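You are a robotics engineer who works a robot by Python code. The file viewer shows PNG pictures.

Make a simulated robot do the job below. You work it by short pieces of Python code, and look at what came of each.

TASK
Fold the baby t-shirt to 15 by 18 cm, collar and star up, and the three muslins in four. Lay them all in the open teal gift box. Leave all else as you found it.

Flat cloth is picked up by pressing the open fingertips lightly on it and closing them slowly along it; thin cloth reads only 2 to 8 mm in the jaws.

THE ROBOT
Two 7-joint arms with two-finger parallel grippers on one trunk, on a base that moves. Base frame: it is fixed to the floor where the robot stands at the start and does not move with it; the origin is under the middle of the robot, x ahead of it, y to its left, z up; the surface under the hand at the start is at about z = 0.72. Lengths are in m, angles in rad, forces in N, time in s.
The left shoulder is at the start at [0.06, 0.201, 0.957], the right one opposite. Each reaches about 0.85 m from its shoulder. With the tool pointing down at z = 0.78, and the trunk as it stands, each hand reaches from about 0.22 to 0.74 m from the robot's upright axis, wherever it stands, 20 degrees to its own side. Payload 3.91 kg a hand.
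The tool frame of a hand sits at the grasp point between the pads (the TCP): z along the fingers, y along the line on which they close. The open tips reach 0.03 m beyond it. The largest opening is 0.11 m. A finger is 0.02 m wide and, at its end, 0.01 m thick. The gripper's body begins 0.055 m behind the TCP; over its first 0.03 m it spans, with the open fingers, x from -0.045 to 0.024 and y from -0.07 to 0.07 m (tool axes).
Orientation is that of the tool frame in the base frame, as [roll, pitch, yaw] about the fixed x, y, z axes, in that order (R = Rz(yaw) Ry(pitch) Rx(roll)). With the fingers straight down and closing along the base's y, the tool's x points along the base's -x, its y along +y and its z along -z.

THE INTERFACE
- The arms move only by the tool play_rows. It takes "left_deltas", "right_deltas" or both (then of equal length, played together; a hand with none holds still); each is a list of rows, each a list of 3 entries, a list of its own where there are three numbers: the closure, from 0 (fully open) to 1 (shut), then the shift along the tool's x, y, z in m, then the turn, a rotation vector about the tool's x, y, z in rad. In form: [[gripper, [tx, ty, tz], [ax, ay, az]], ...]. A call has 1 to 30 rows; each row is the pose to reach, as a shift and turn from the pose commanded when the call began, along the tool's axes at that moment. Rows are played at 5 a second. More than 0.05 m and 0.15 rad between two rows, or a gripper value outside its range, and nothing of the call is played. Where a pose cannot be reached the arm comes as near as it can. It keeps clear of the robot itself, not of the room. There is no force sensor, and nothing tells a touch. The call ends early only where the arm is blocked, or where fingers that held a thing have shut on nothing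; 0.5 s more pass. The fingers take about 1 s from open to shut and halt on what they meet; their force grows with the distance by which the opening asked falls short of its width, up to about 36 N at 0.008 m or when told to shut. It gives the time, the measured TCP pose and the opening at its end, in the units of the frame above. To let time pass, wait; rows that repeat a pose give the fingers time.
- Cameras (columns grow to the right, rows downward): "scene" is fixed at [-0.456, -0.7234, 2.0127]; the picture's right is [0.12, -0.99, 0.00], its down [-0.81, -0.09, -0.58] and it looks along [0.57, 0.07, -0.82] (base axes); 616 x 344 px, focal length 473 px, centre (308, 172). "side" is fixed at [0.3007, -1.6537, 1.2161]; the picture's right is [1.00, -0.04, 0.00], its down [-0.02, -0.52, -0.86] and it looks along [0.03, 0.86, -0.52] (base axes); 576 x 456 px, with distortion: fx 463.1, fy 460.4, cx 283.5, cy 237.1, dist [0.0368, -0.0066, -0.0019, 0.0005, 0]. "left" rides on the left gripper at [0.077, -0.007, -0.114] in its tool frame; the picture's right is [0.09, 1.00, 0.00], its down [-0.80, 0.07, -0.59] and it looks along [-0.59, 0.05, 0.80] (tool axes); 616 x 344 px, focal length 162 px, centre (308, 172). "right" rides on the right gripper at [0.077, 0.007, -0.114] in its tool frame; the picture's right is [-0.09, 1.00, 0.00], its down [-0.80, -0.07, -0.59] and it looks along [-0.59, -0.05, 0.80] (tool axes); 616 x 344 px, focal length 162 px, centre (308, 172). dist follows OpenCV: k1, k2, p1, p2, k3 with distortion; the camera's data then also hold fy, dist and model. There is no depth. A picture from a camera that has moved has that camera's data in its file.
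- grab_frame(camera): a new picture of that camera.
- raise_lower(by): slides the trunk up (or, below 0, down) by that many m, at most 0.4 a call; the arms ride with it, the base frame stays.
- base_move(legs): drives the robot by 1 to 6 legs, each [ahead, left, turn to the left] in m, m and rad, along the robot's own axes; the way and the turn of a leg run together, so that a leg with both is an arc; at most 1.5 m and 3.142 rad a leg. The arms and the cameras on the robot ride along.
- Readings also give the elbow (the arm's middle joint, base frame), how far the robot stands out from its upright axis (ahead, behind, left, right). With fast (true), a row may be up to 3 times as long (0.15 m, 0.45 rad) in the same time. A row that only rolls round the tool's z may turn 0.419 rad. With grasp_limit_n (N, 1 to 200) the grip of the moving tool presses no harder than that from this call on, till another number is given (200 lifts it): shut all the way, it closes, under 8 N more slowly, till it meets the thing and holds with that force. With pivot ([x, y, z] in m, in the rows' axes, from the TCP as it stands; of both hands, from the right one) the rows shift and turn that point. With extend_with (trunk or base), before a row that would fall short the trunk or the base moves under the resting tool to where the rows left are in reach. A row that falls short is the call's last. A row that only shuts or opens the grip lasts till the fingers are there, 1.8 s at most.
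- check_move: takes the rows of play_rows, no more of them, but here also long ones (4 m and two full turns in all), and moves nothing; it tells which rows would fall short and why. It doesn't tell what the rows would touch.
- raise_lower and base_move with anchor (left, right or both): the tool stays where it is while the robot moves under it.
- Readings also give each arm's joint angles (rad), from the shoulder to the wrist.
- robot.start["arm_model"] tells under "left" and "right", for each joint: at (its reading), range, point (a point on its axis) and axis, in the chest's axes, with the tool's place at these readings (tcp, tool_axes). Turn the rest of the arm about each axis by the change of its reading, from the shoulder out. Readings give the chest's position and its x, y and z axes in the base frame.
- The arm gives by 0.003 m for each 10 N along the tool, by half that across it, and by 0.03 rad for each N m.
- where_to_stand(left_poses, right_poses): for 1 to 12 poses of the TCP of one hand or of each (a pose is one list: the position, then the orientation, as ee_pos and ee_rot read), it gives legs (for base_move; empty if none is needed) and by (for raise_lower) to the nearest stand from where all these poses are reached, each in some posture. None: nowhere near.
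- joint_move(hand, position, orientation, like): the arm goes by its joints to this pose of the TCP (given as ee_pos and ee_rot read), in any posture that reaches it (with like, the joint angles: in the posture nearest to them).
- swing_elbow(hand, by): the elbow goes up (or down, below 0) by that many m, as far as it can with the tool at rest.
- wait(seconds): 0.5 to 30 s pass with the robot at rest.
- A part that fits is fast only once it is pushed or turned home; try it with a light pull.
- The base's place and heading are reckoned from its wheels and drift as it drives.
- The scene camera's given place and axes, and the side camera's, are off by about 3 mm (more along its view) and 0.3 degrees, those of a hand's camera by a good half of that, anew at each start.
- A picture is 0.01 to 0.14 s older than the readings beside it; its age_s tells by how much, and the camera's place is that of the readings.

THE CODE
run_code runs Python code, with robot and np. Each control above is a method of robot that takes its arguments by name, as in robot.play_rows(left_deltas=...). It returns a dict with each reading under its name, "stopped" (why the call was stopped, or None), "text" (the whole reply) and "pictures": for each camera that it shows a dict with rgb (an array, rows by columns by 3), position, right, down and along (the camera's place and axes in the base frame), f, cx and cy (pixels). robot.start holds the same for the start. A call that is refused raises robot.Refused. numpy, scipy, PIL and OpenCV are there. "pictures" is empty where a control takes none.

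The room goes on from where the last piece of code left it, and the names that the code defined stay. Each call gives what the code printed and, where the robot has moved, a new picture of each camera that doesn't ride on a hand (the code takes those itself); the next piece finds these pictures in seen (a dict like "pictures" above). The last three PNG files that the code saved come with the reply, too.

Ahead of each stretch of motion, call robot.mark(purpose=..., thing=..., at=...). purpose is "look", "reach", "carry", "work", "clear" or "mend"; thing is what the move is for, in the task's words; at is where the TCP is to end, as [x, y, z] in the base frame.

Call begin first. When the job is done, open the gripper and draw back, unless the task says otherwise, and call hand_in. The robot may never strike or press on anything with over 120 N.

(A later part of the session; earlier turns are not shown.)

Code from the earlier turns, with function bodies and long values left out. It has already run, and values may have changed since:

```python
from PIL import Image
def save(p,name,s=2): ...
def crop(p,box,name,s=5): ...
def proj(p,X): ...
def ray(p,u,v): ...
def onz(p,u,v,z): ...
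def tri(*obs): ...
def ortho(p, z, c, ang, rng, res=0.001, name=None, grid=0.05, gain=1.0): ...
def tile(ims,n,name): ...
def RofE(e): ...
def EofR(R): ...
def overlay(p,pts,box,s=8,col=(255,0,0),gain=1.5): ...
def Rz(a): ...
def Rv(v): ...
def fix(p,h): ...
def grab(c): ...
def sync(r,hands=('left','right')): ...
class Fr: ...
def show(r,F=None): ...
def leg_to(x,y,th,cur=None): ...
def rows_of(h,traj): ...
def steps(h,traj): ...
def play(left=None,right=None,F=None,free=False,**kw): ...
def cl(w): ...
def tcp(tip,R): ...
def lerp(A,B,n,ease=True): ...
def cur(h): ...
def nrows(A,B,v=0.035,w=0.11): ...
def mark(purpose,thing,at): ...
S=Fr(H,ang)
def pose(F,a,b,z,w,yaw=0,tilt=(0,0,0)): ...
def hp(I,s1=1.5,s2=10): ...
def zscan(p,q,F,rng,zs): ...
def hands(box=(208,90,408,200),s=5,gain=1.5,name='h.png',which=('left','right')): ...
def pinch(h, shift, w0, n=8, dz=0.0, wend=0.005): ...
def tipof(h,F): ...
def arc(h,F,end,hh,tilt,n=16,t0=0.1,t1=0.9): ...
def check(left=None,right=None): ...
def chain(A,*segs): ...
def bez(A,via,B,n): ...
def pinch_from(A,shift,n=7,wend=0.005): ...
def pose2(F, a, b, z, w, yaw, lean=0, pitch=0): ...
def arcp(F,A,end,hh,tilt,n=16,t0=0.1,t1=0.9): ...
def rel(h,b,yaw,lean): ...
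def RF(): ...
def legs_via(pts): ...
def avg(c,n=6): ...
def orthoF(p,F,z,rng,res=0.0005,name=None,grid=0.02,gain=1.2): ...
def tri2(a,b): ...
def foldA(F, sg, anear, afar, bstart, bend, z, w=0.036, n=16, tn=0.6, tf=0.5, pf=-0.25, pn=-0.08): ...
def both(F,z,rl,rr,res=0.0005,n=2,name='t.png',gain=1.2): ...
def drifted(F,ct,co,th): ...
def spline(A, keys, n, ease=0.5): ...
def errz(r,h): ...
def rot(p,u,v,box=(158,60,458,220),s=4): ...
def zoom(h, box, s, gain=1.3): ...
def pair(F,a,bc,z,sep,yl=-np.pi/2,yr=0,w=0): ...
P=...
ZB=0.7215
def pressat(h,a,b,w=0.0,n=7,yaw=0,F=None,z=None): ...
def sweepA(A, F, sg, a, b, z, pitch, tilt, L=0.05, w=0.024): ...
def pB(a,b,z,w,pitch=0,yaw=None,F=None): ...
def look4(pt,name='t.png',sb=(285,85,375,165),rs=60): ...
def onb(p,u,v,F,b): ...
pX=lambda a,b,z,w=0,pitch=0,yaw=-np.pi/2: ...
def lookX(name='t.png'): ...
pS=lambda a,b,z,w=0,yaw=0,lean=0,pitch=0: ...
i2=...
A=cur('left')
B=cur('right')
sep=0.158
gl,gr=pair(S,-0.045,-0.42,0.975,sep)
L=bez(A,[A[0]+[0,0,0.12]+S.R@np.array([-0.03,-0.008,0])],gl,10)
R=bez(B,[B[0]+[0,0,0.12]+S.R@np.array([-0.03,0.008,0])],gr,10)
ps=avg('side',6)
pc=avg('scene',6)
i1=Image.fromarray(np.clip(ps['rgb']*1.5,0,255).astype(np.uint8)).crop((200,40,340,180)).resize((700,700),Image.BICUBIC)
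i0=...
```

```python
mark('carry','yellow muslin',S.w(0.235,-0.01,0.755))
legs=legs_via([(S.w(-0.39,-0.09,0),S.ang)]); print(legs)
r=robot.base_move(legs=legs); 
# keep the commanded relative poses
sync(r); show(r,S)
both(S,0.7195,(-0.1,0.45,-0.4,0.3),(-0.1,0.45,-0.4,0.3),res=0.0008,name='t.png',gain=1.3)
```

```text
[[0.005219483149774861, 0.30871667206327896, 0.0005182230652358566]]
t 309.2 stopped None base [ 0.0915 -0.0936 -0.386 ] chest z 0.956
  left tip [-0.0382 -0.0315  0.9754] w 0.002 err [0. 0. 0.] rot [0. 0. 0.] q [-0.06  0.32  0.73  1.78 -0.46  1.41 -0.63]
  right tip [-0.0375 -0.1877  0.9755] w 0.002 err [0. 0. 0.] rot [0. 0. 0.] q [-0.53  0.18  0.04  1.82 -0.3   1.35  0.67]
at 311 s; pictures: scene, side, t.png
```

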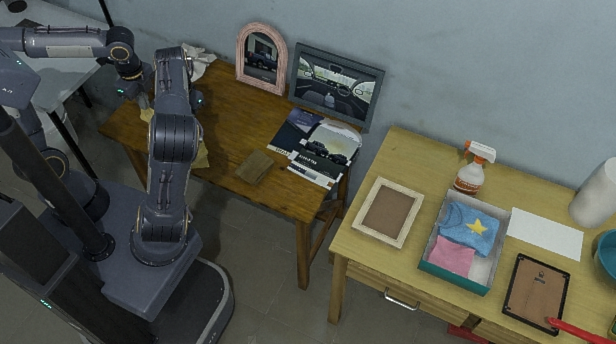

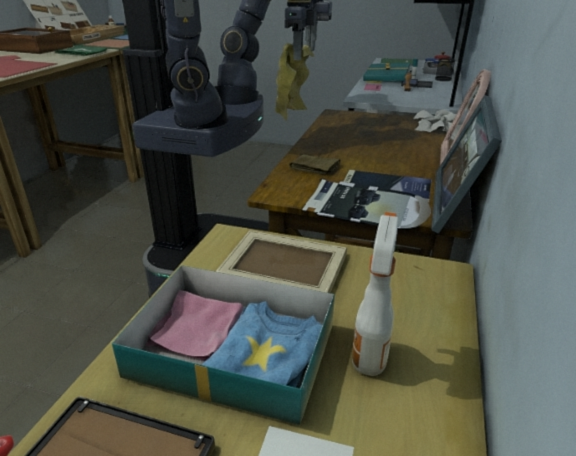

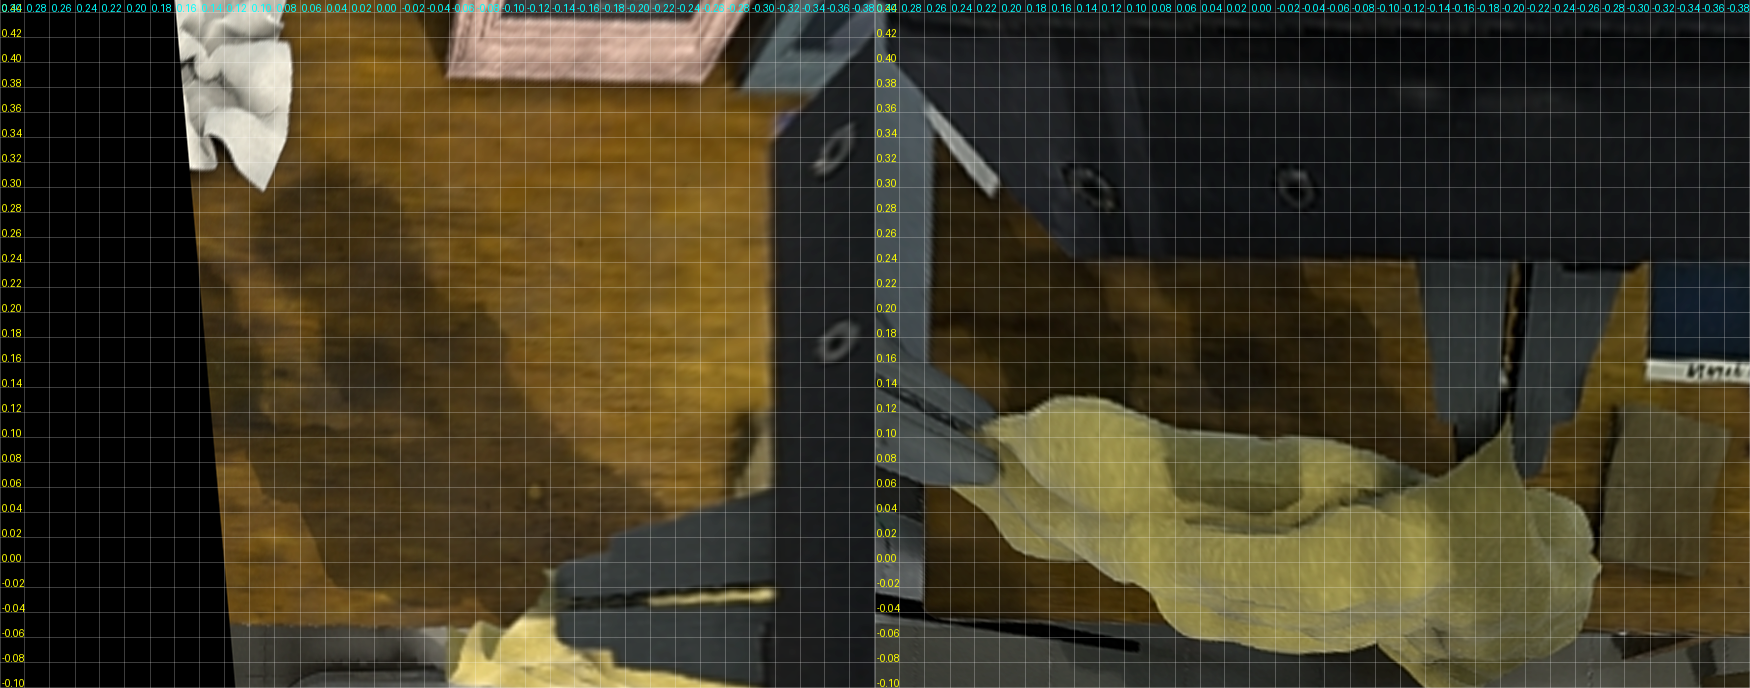

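```python
A=cur('left'); B=cur('right'); sep=0.157; bc=-0.093
keys=[(0.0,0.925),(0.05,0.875),(0.14,0.80),(0.205,0.748),(0.235,0.7255)]
KL=[pair(S,a,bc,z,sep)[0] for a,z in keys]; KR=[pair(S,a,bc,z,sep)[1] for a,z in keys]
L=spline(A,KL,20); R=spline(B,KR,20)
if check(L,R): r=play(L,R,F=S)
def lookS(rng=(-0.03,0.29,-0.28,0.06),name='t.png',gain=1.3,z=0.722):
    P['left']=avg('left',3); P['right']=avg('right',3); ps=avg('side',4); pc=avg('scene',4)
    n=(rng[3]-rng[2])/850
    i3=Image.fromarray(np.clip(ps['rgb']*1.6,0,255).astype(np.uint8)).crop((290,95,440,175)).resize((850,453),Image.BICUBIC)
    i4=Image.fromarray(np.clip(pc['rgb']*1.3,0,255).astype(np.uint8)).crop((120,70,290,190)).resize((850,600),Image.BICUBIC)
    tile([orthoF(P['left'],S,z,rng,n,gain=gain),orthoF(P['right'],S,z,rng,n,gain=gain),i3,i4],2,name)
lookS()
```

```text
check: every row is in reach {'left': array([0.024, 0.001]), 'right': array([0.024, 0.001])} 20
t 315.0 stopped None base [ 0.0915 -0.0935 -0.386 ] chest z 0.956
  left tip [ 0.2355 -0.0153  0.7252] w 0.002 err [ 0.6 -0.8 -0.3] rot [0.002 0.005 0.002] q [-0.02  1.21  0.44  0.97 -0.82  1.22 -0.98]
  right tip [ 0.235  -0.1702  0.7265] w 0.002 err [0.  1.2 1. ] rot [ 0.002  0.001 -0.002] q [-0.22  1.16 -0.03  0.98 -0.35  1.1   0.38]
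at 315 s; pictures: scene, side, t.png
```

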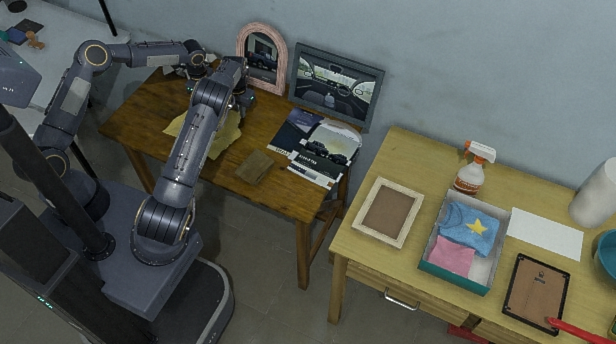

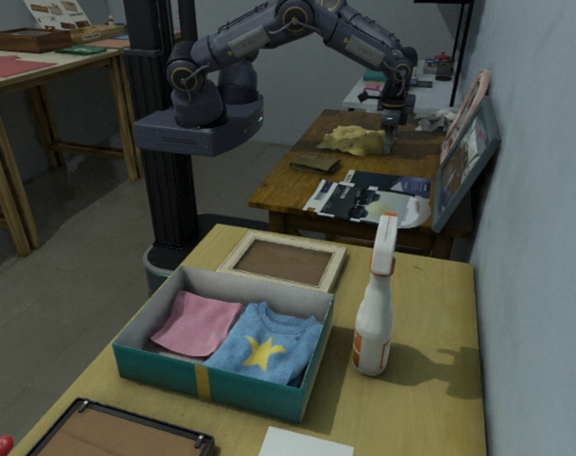

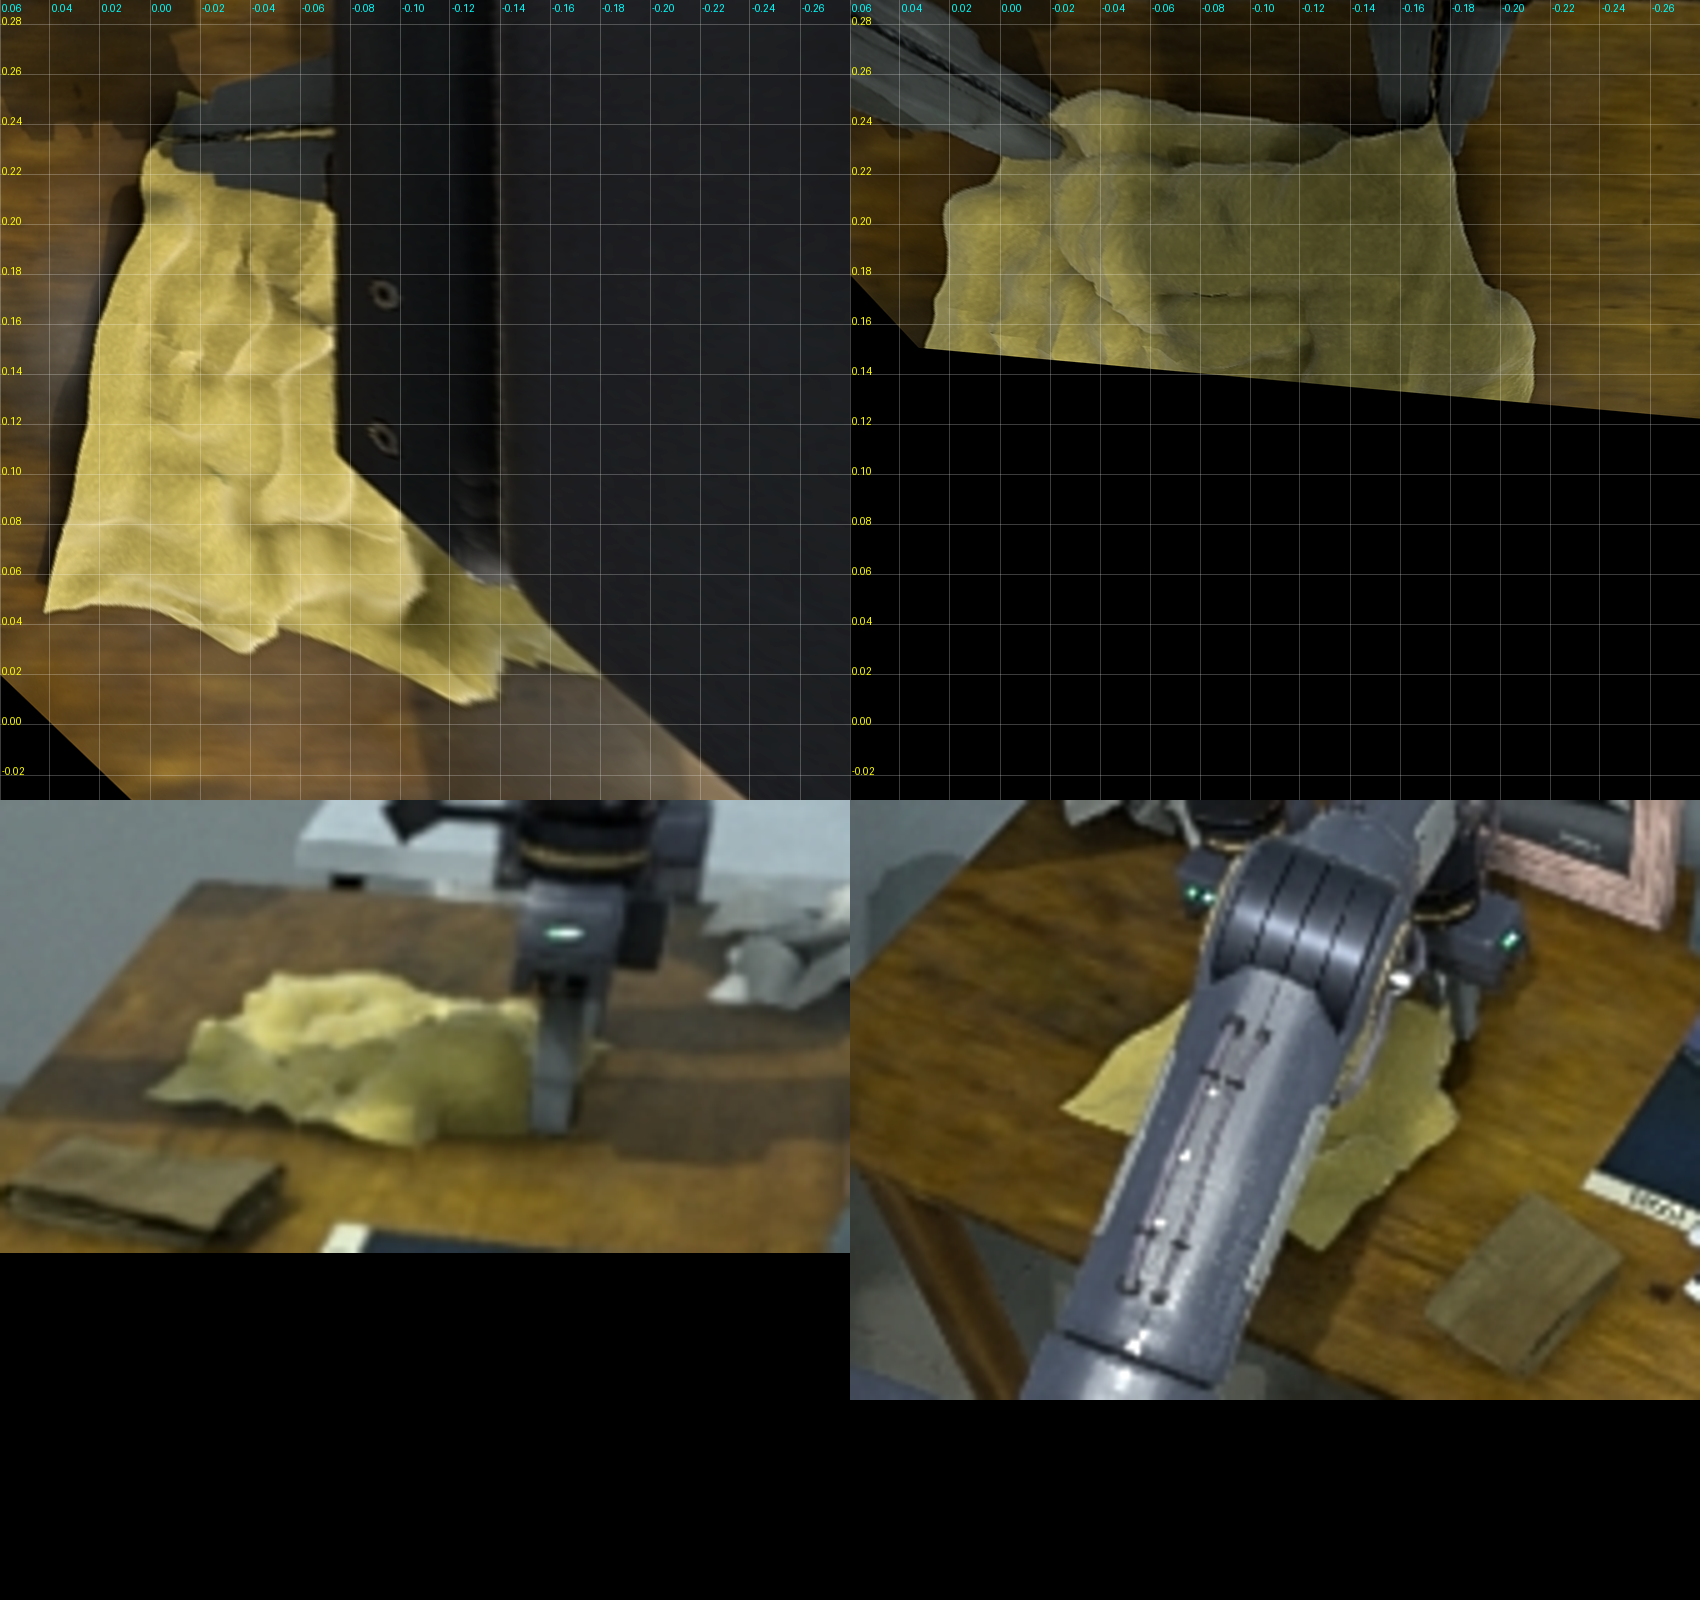

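```python
mark('clear','yellow muslin',S.w(0.18,-0.20,0.86))
B=cur('right')
R=chain(B,(pS(0.235,-0.176,0.727,0.014),2,False),(pS(0.235,-0.18,0.73,0.026),2,False))
R+=bez(R[-1],[R[-1][0]+[0,0,0.07]],pS(0.14,-0.20,0.83,0.026),7)
if check(None,R): r=play(None,R,F=S)
lookS()
```

```text
check: every row is in reach {'right': array([0.027, 0.   ])} 11
t 317.7 stopped None base [ 0.0915 -0.0935 -0.386 ] chest z 0.956
  left tip [ 0.2354 -0.0149  0.7253] w 0.002 err [ 0.5 -0.4 -0.2] rot [0.003 0.003 0.002] q [-0.02  1.21  0.44  0.97 -0.82  1.22 -0.98]
  right tip [ 0.1399 -0.1994  0.8297] w 0.0262 err [-0.   0.5 -0.3] rot [ 0.004  0.001 -0.003] q [-0.29  0.73 -0.04  1.45 -0.35  1.08  0.44]
at 318 s; pictures: scene, side, t.png
```

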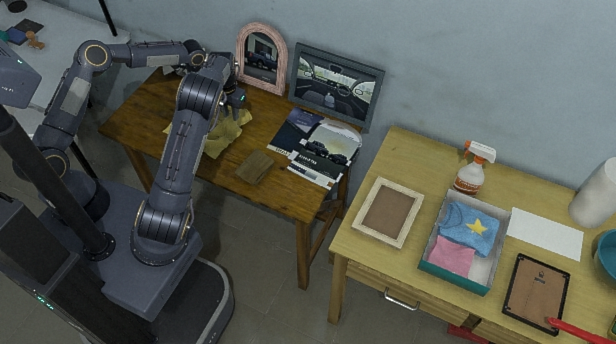

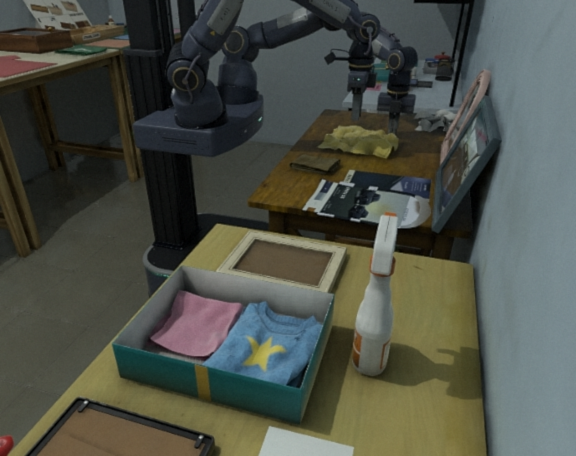

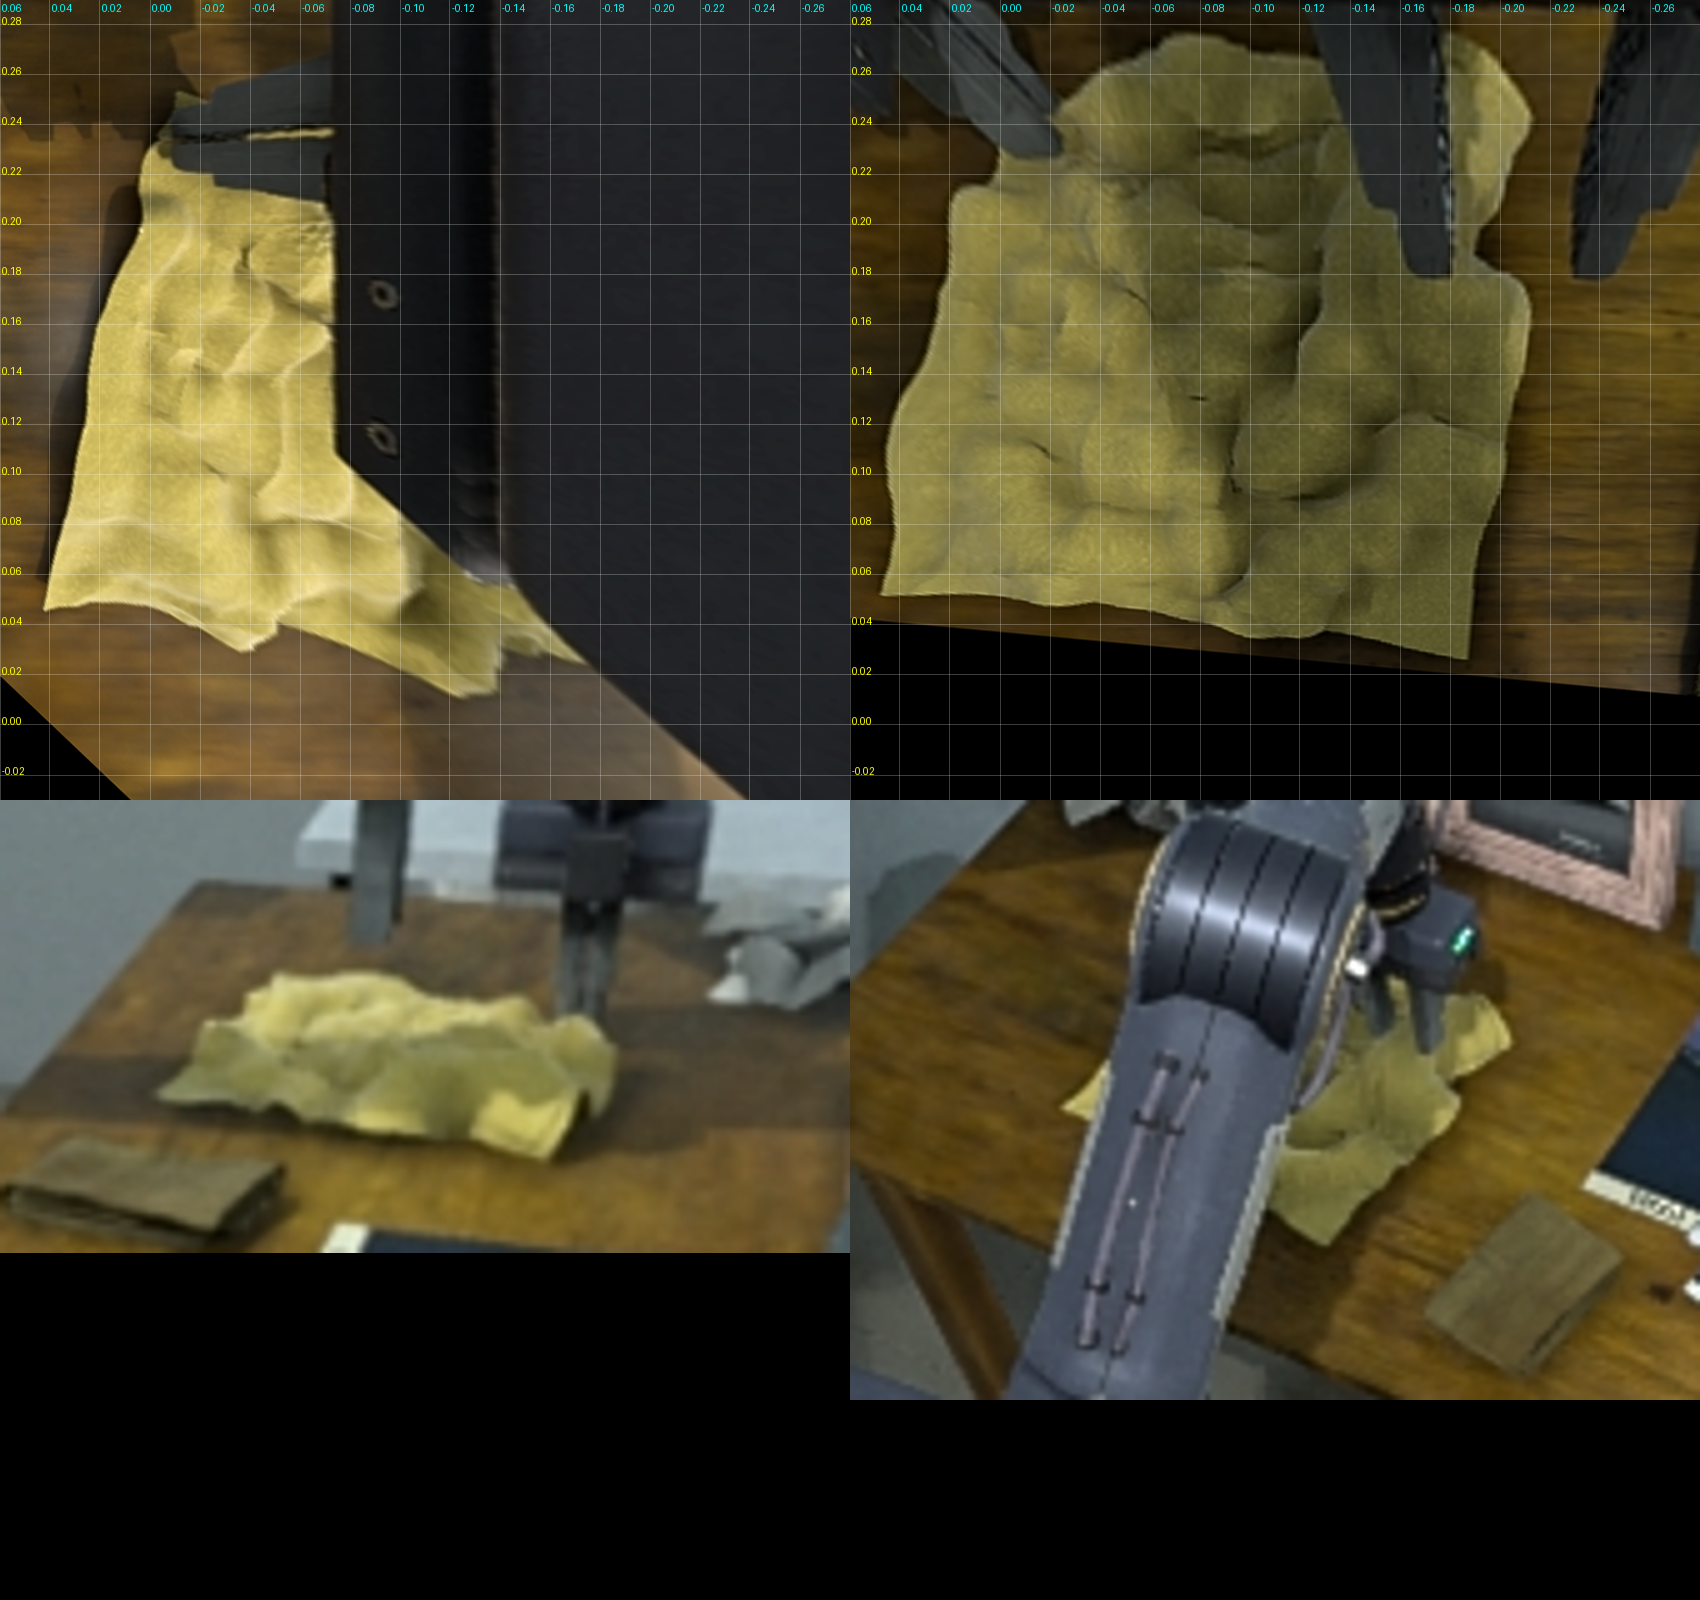

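```python
mark('work','yellow muslin',S.w(0.017,-0.22,0.75))
A=cur('left'); B=cur('right')
g=pS(0.044,-0.169,0.745,0,0); d=pS(0.044,-0.169,ZB-0.002,0,0); e=pS(0.017,-0.221,ZB-0.002,0,0)
R=lerp(B,g,7)+lerp(g,d,3)+lerp(d,e,7)
le=pS(0.21,0.005,0.7235,0,-np.pi/2)
L=[A]*10+lerp(A,le,7)
if check(L,R): r=play(L,R,F=S)
lookS()
```

```text
check: every row is in reach {'left': array([0.006, 0.   ]), 'right': array([0.024, 0.   ])} 17
t 321.3 stopped None base [ 0.0915 -0.0935 -0.386 ] chest z 0.956
  left tip [0.2097 0.0042 0.7239] w 0.002 err [-0.2 -0.8  0.4] rot [0.002 0.005 0.002] q [ 0.03  1.13  0.44  1.14 -0.82  1.15 -0.94]
  right tip [ 0.018  -0.2194  0.7215] w 0.0 err [1.  1.4 2. ] rot [ 0.005 -0.002 -0.002] q [-0.31  0.7  -0.15  2.   -0.47  0.56  0.61]
at 321 s; pictures: scene, side, t.png
```

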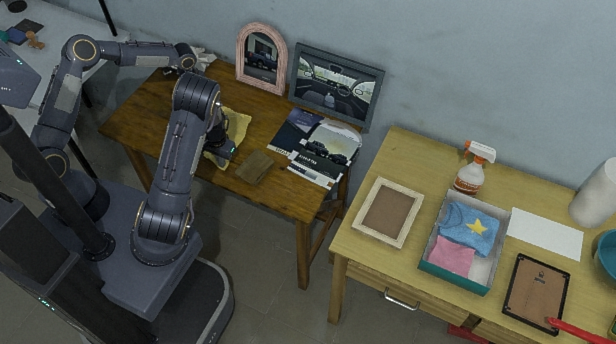

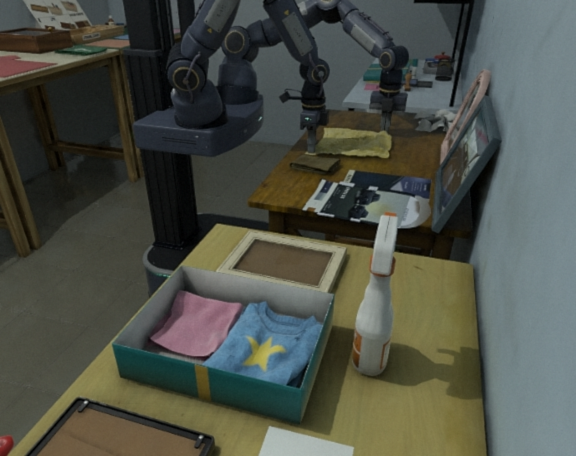

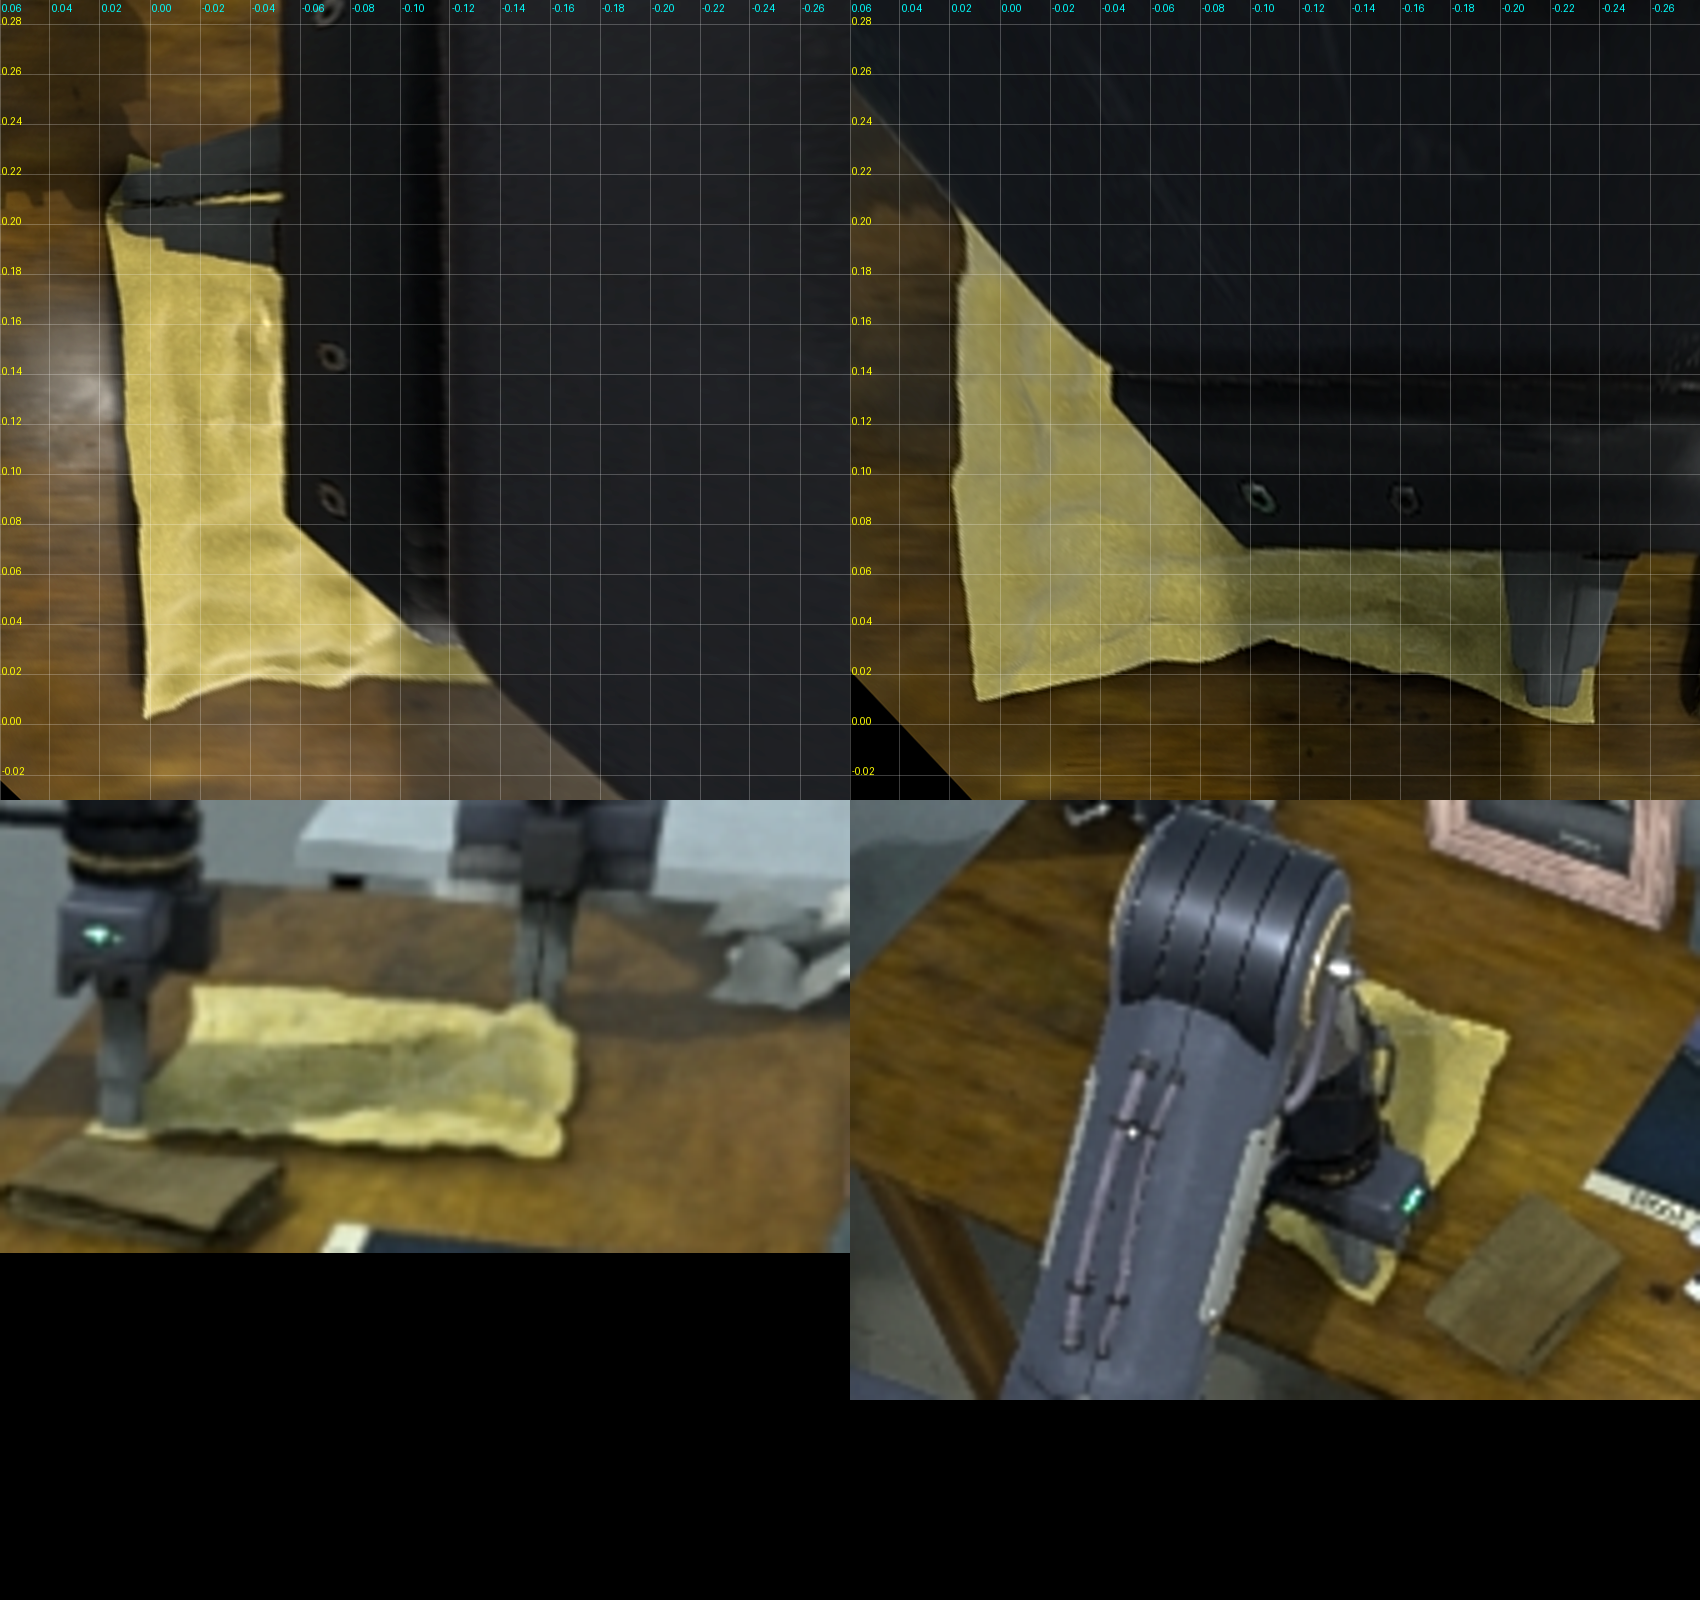

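```python
mark('work','yellow muslin',S.w(0.03,-0.01,0.80))
A=cur('left'); B=cur('right'); y=-np.pi/2
L=chain(A,(pS(0.210,0.005,ZB-0.0015,0.0,y),2,False),(pS(0.212,0.005,ZB-0.0015,0.008,y),2,False),(pS(0.227,0.006,ZB-0.0015,0.036,y),5,False),(pS(0.228,0.006,ZB-0.0015,0.036,y),1))
k=len(L)
gl=pS(0.045,-0.012,0.775,0.0,0); gr=pS(0.225,-0.21,0.785,0,0)
T=bez(L[-1],[L[-1][0]+[0,0,0.12],gl[0]+[0,0,0.03]],gl,15); T=[(p,R_,L[-1][2] if i<3 else c) for i,(p,R_,c) in enumerate(T)]
L+=T
R=[B]*k+bez(B,[B[0]+[0,0,0.11],gr[0]+[0,0,0.03]],gr,15)
if check(L,R): r=play(L,R,F=S)
lookS()
```

```text
check: every row is in reach {'left': array([0.024, 0.134]), 'right': array([0.027, 0.   ])} 25
t 326.9 stopped None base [ 0.0915 -0.0935 -0.386 ] chest z 0.957
  left tip [ 0.0452 -0.0125  0.7751] w 0.0 err [ 0.2 -0.5  0.1] rot [ 0.001 -0.001 -0.003] q [-0.24  0.69  0.15  1.84 -0.59  0.84  0.8 ]
  right tip [ 0.2249 -0.2098  0.7847] w 0.0 err [ 0.   0.2 -0.3] rot [ 0.003  0.004 -0.003] q [-0.2   1.01 -0.04  1.06 -0.34  1.16  0.32]
at 327 s; pictures: scene, side, t.png
```

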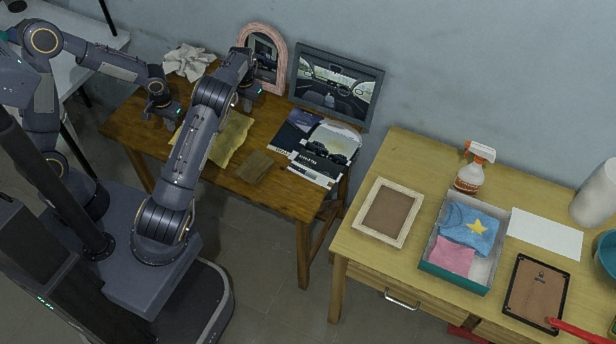

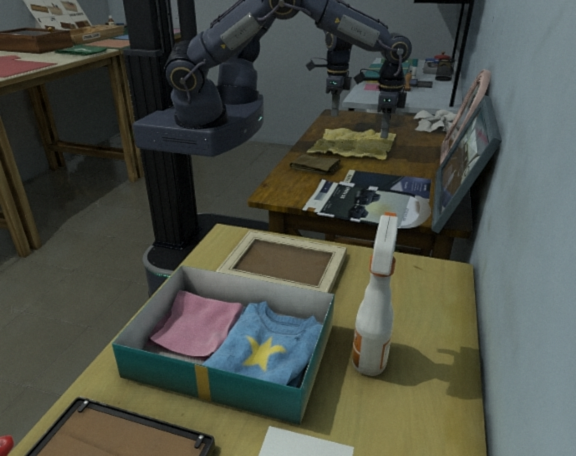

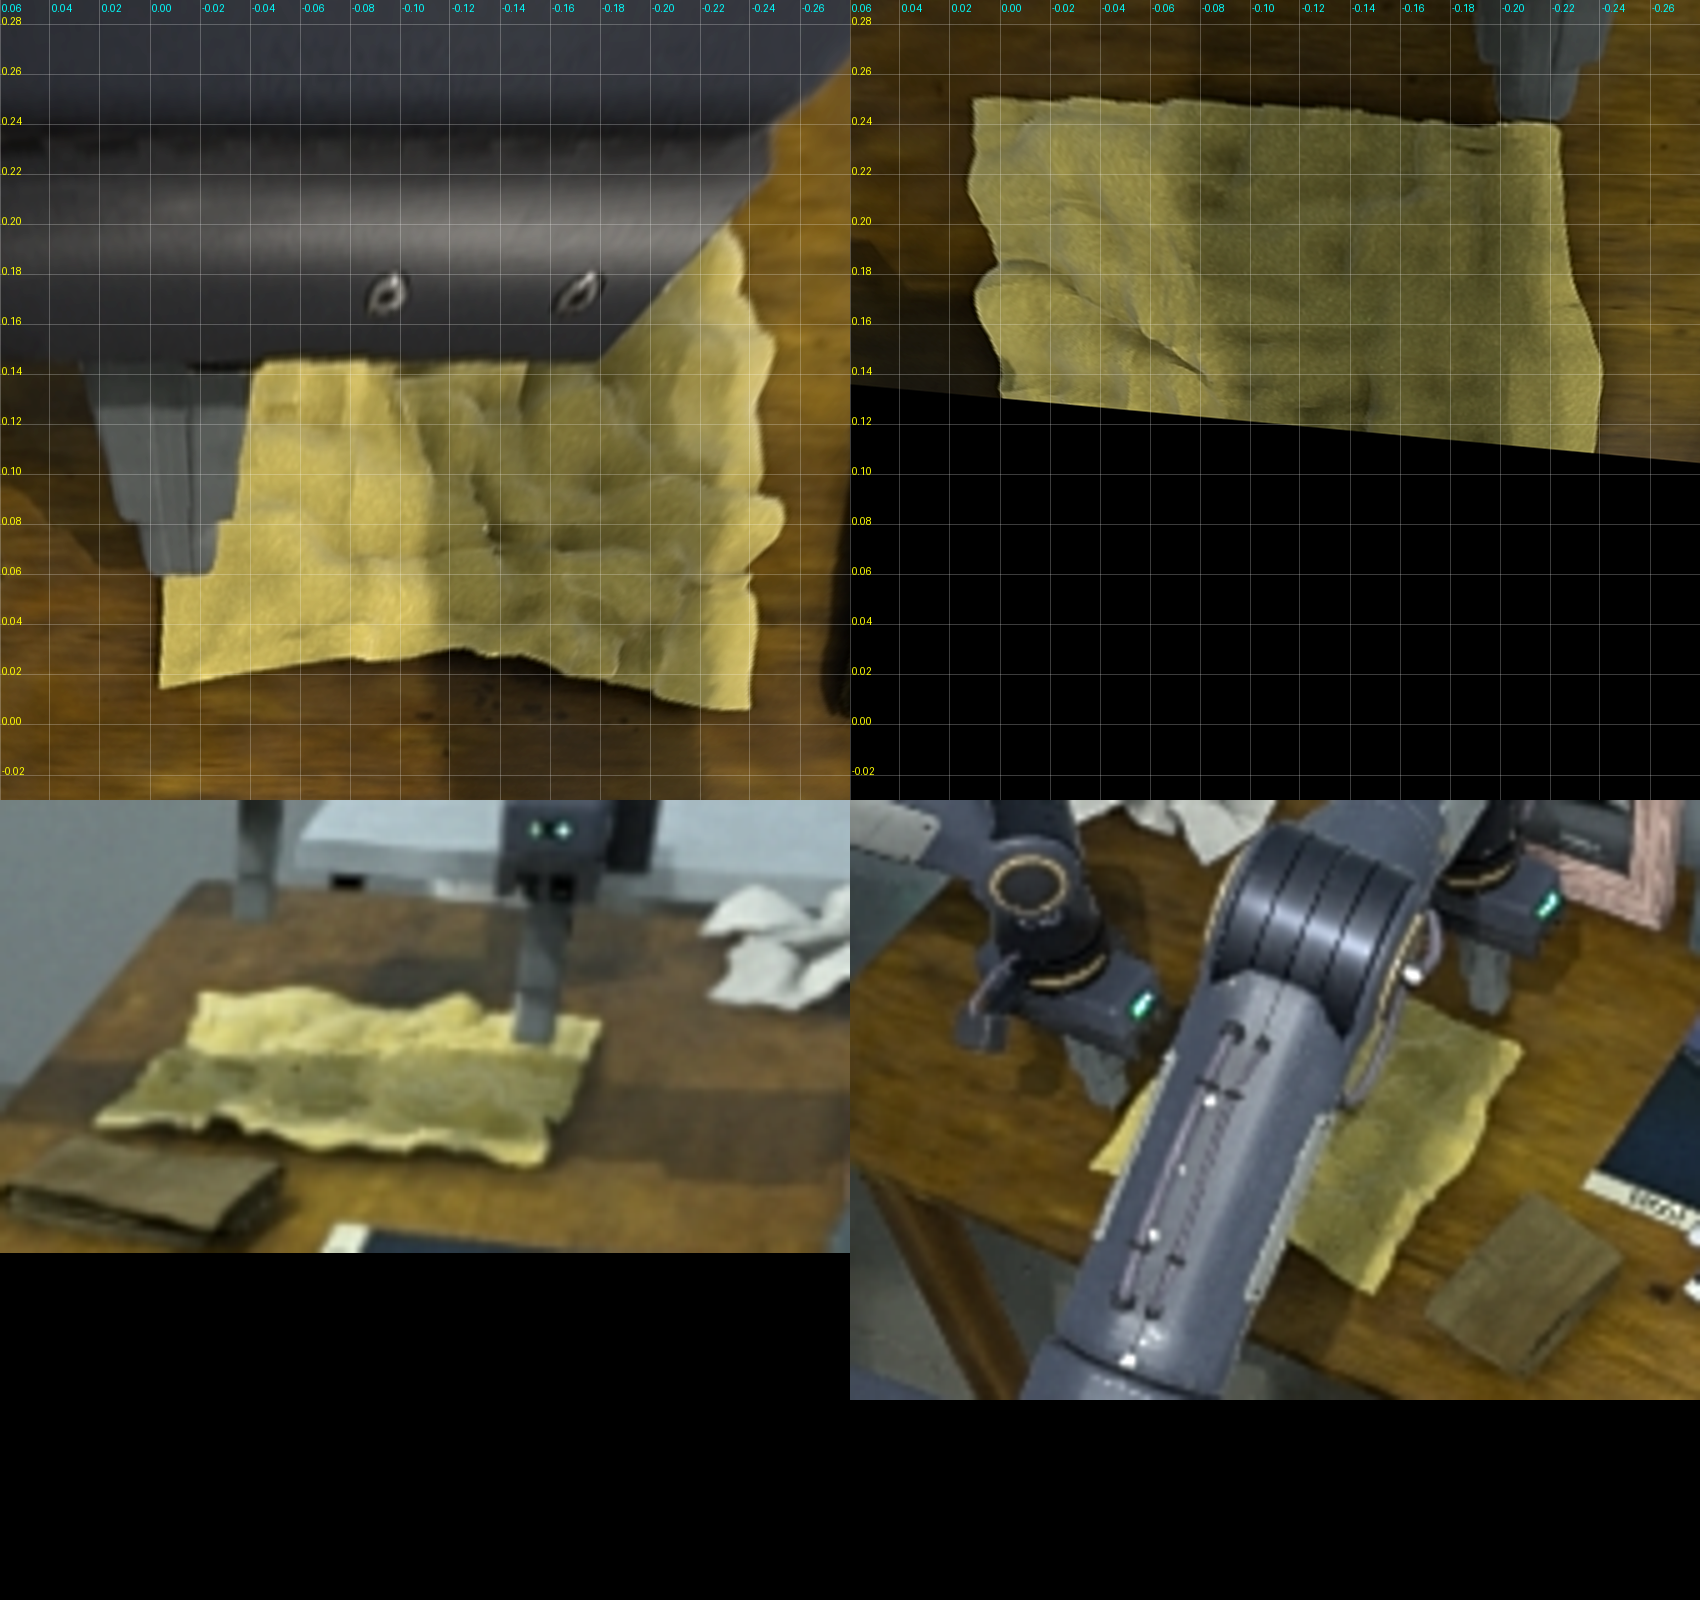

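```python
mark('work','yellow muslin',S.w(0.02,-0.01,0.75))
A=cur('left'); B=cur('right'); zp=ZB-0.002
L=chain(A,(pS(0.031,-0.022,zp+0.012),4),(pS(0.031,-0.022,zp),2),(pS(0.0195,-0.010,zp),5)); L+=[L[-1]]
R=chain(B,(pS(0.222,-0.207,zp+0.012),4),(pS(0.222,-0.207,zp),2),(pS(0.2335,-0.219,zp),5)); R+=[R[-1]]
if check(L,R): r=play(L,R,F=S)
lookS()
```

```text
check: every row is in reach {'left': array([0.014, 0.   ]), 'right': array([0.016, 0.   ])} 12
t 329.5 stopped None base [ 0.0915 -0.0935 -0.386 ] chest z 0.956
  left tip [ 0.0201 -0.0112  0.7213] w 0.0 err [ 0.5 -1.2  1.8] rot [-0.003 -0.003 -0.003] q [-0.25  0.77  0.09  1.95 -0.69  0.66  0.92]
  right tip [ 0.2337 -0.2176  0.7216] w 0.0 err [0.2 1.3 2.1] rot [ 0.004  0.001 -0.003] q [-0.15  1.12 -0.05  1.03 -0.35  1.06  0.3 ]
at 330 s; pictures: scene, side, t.png
```

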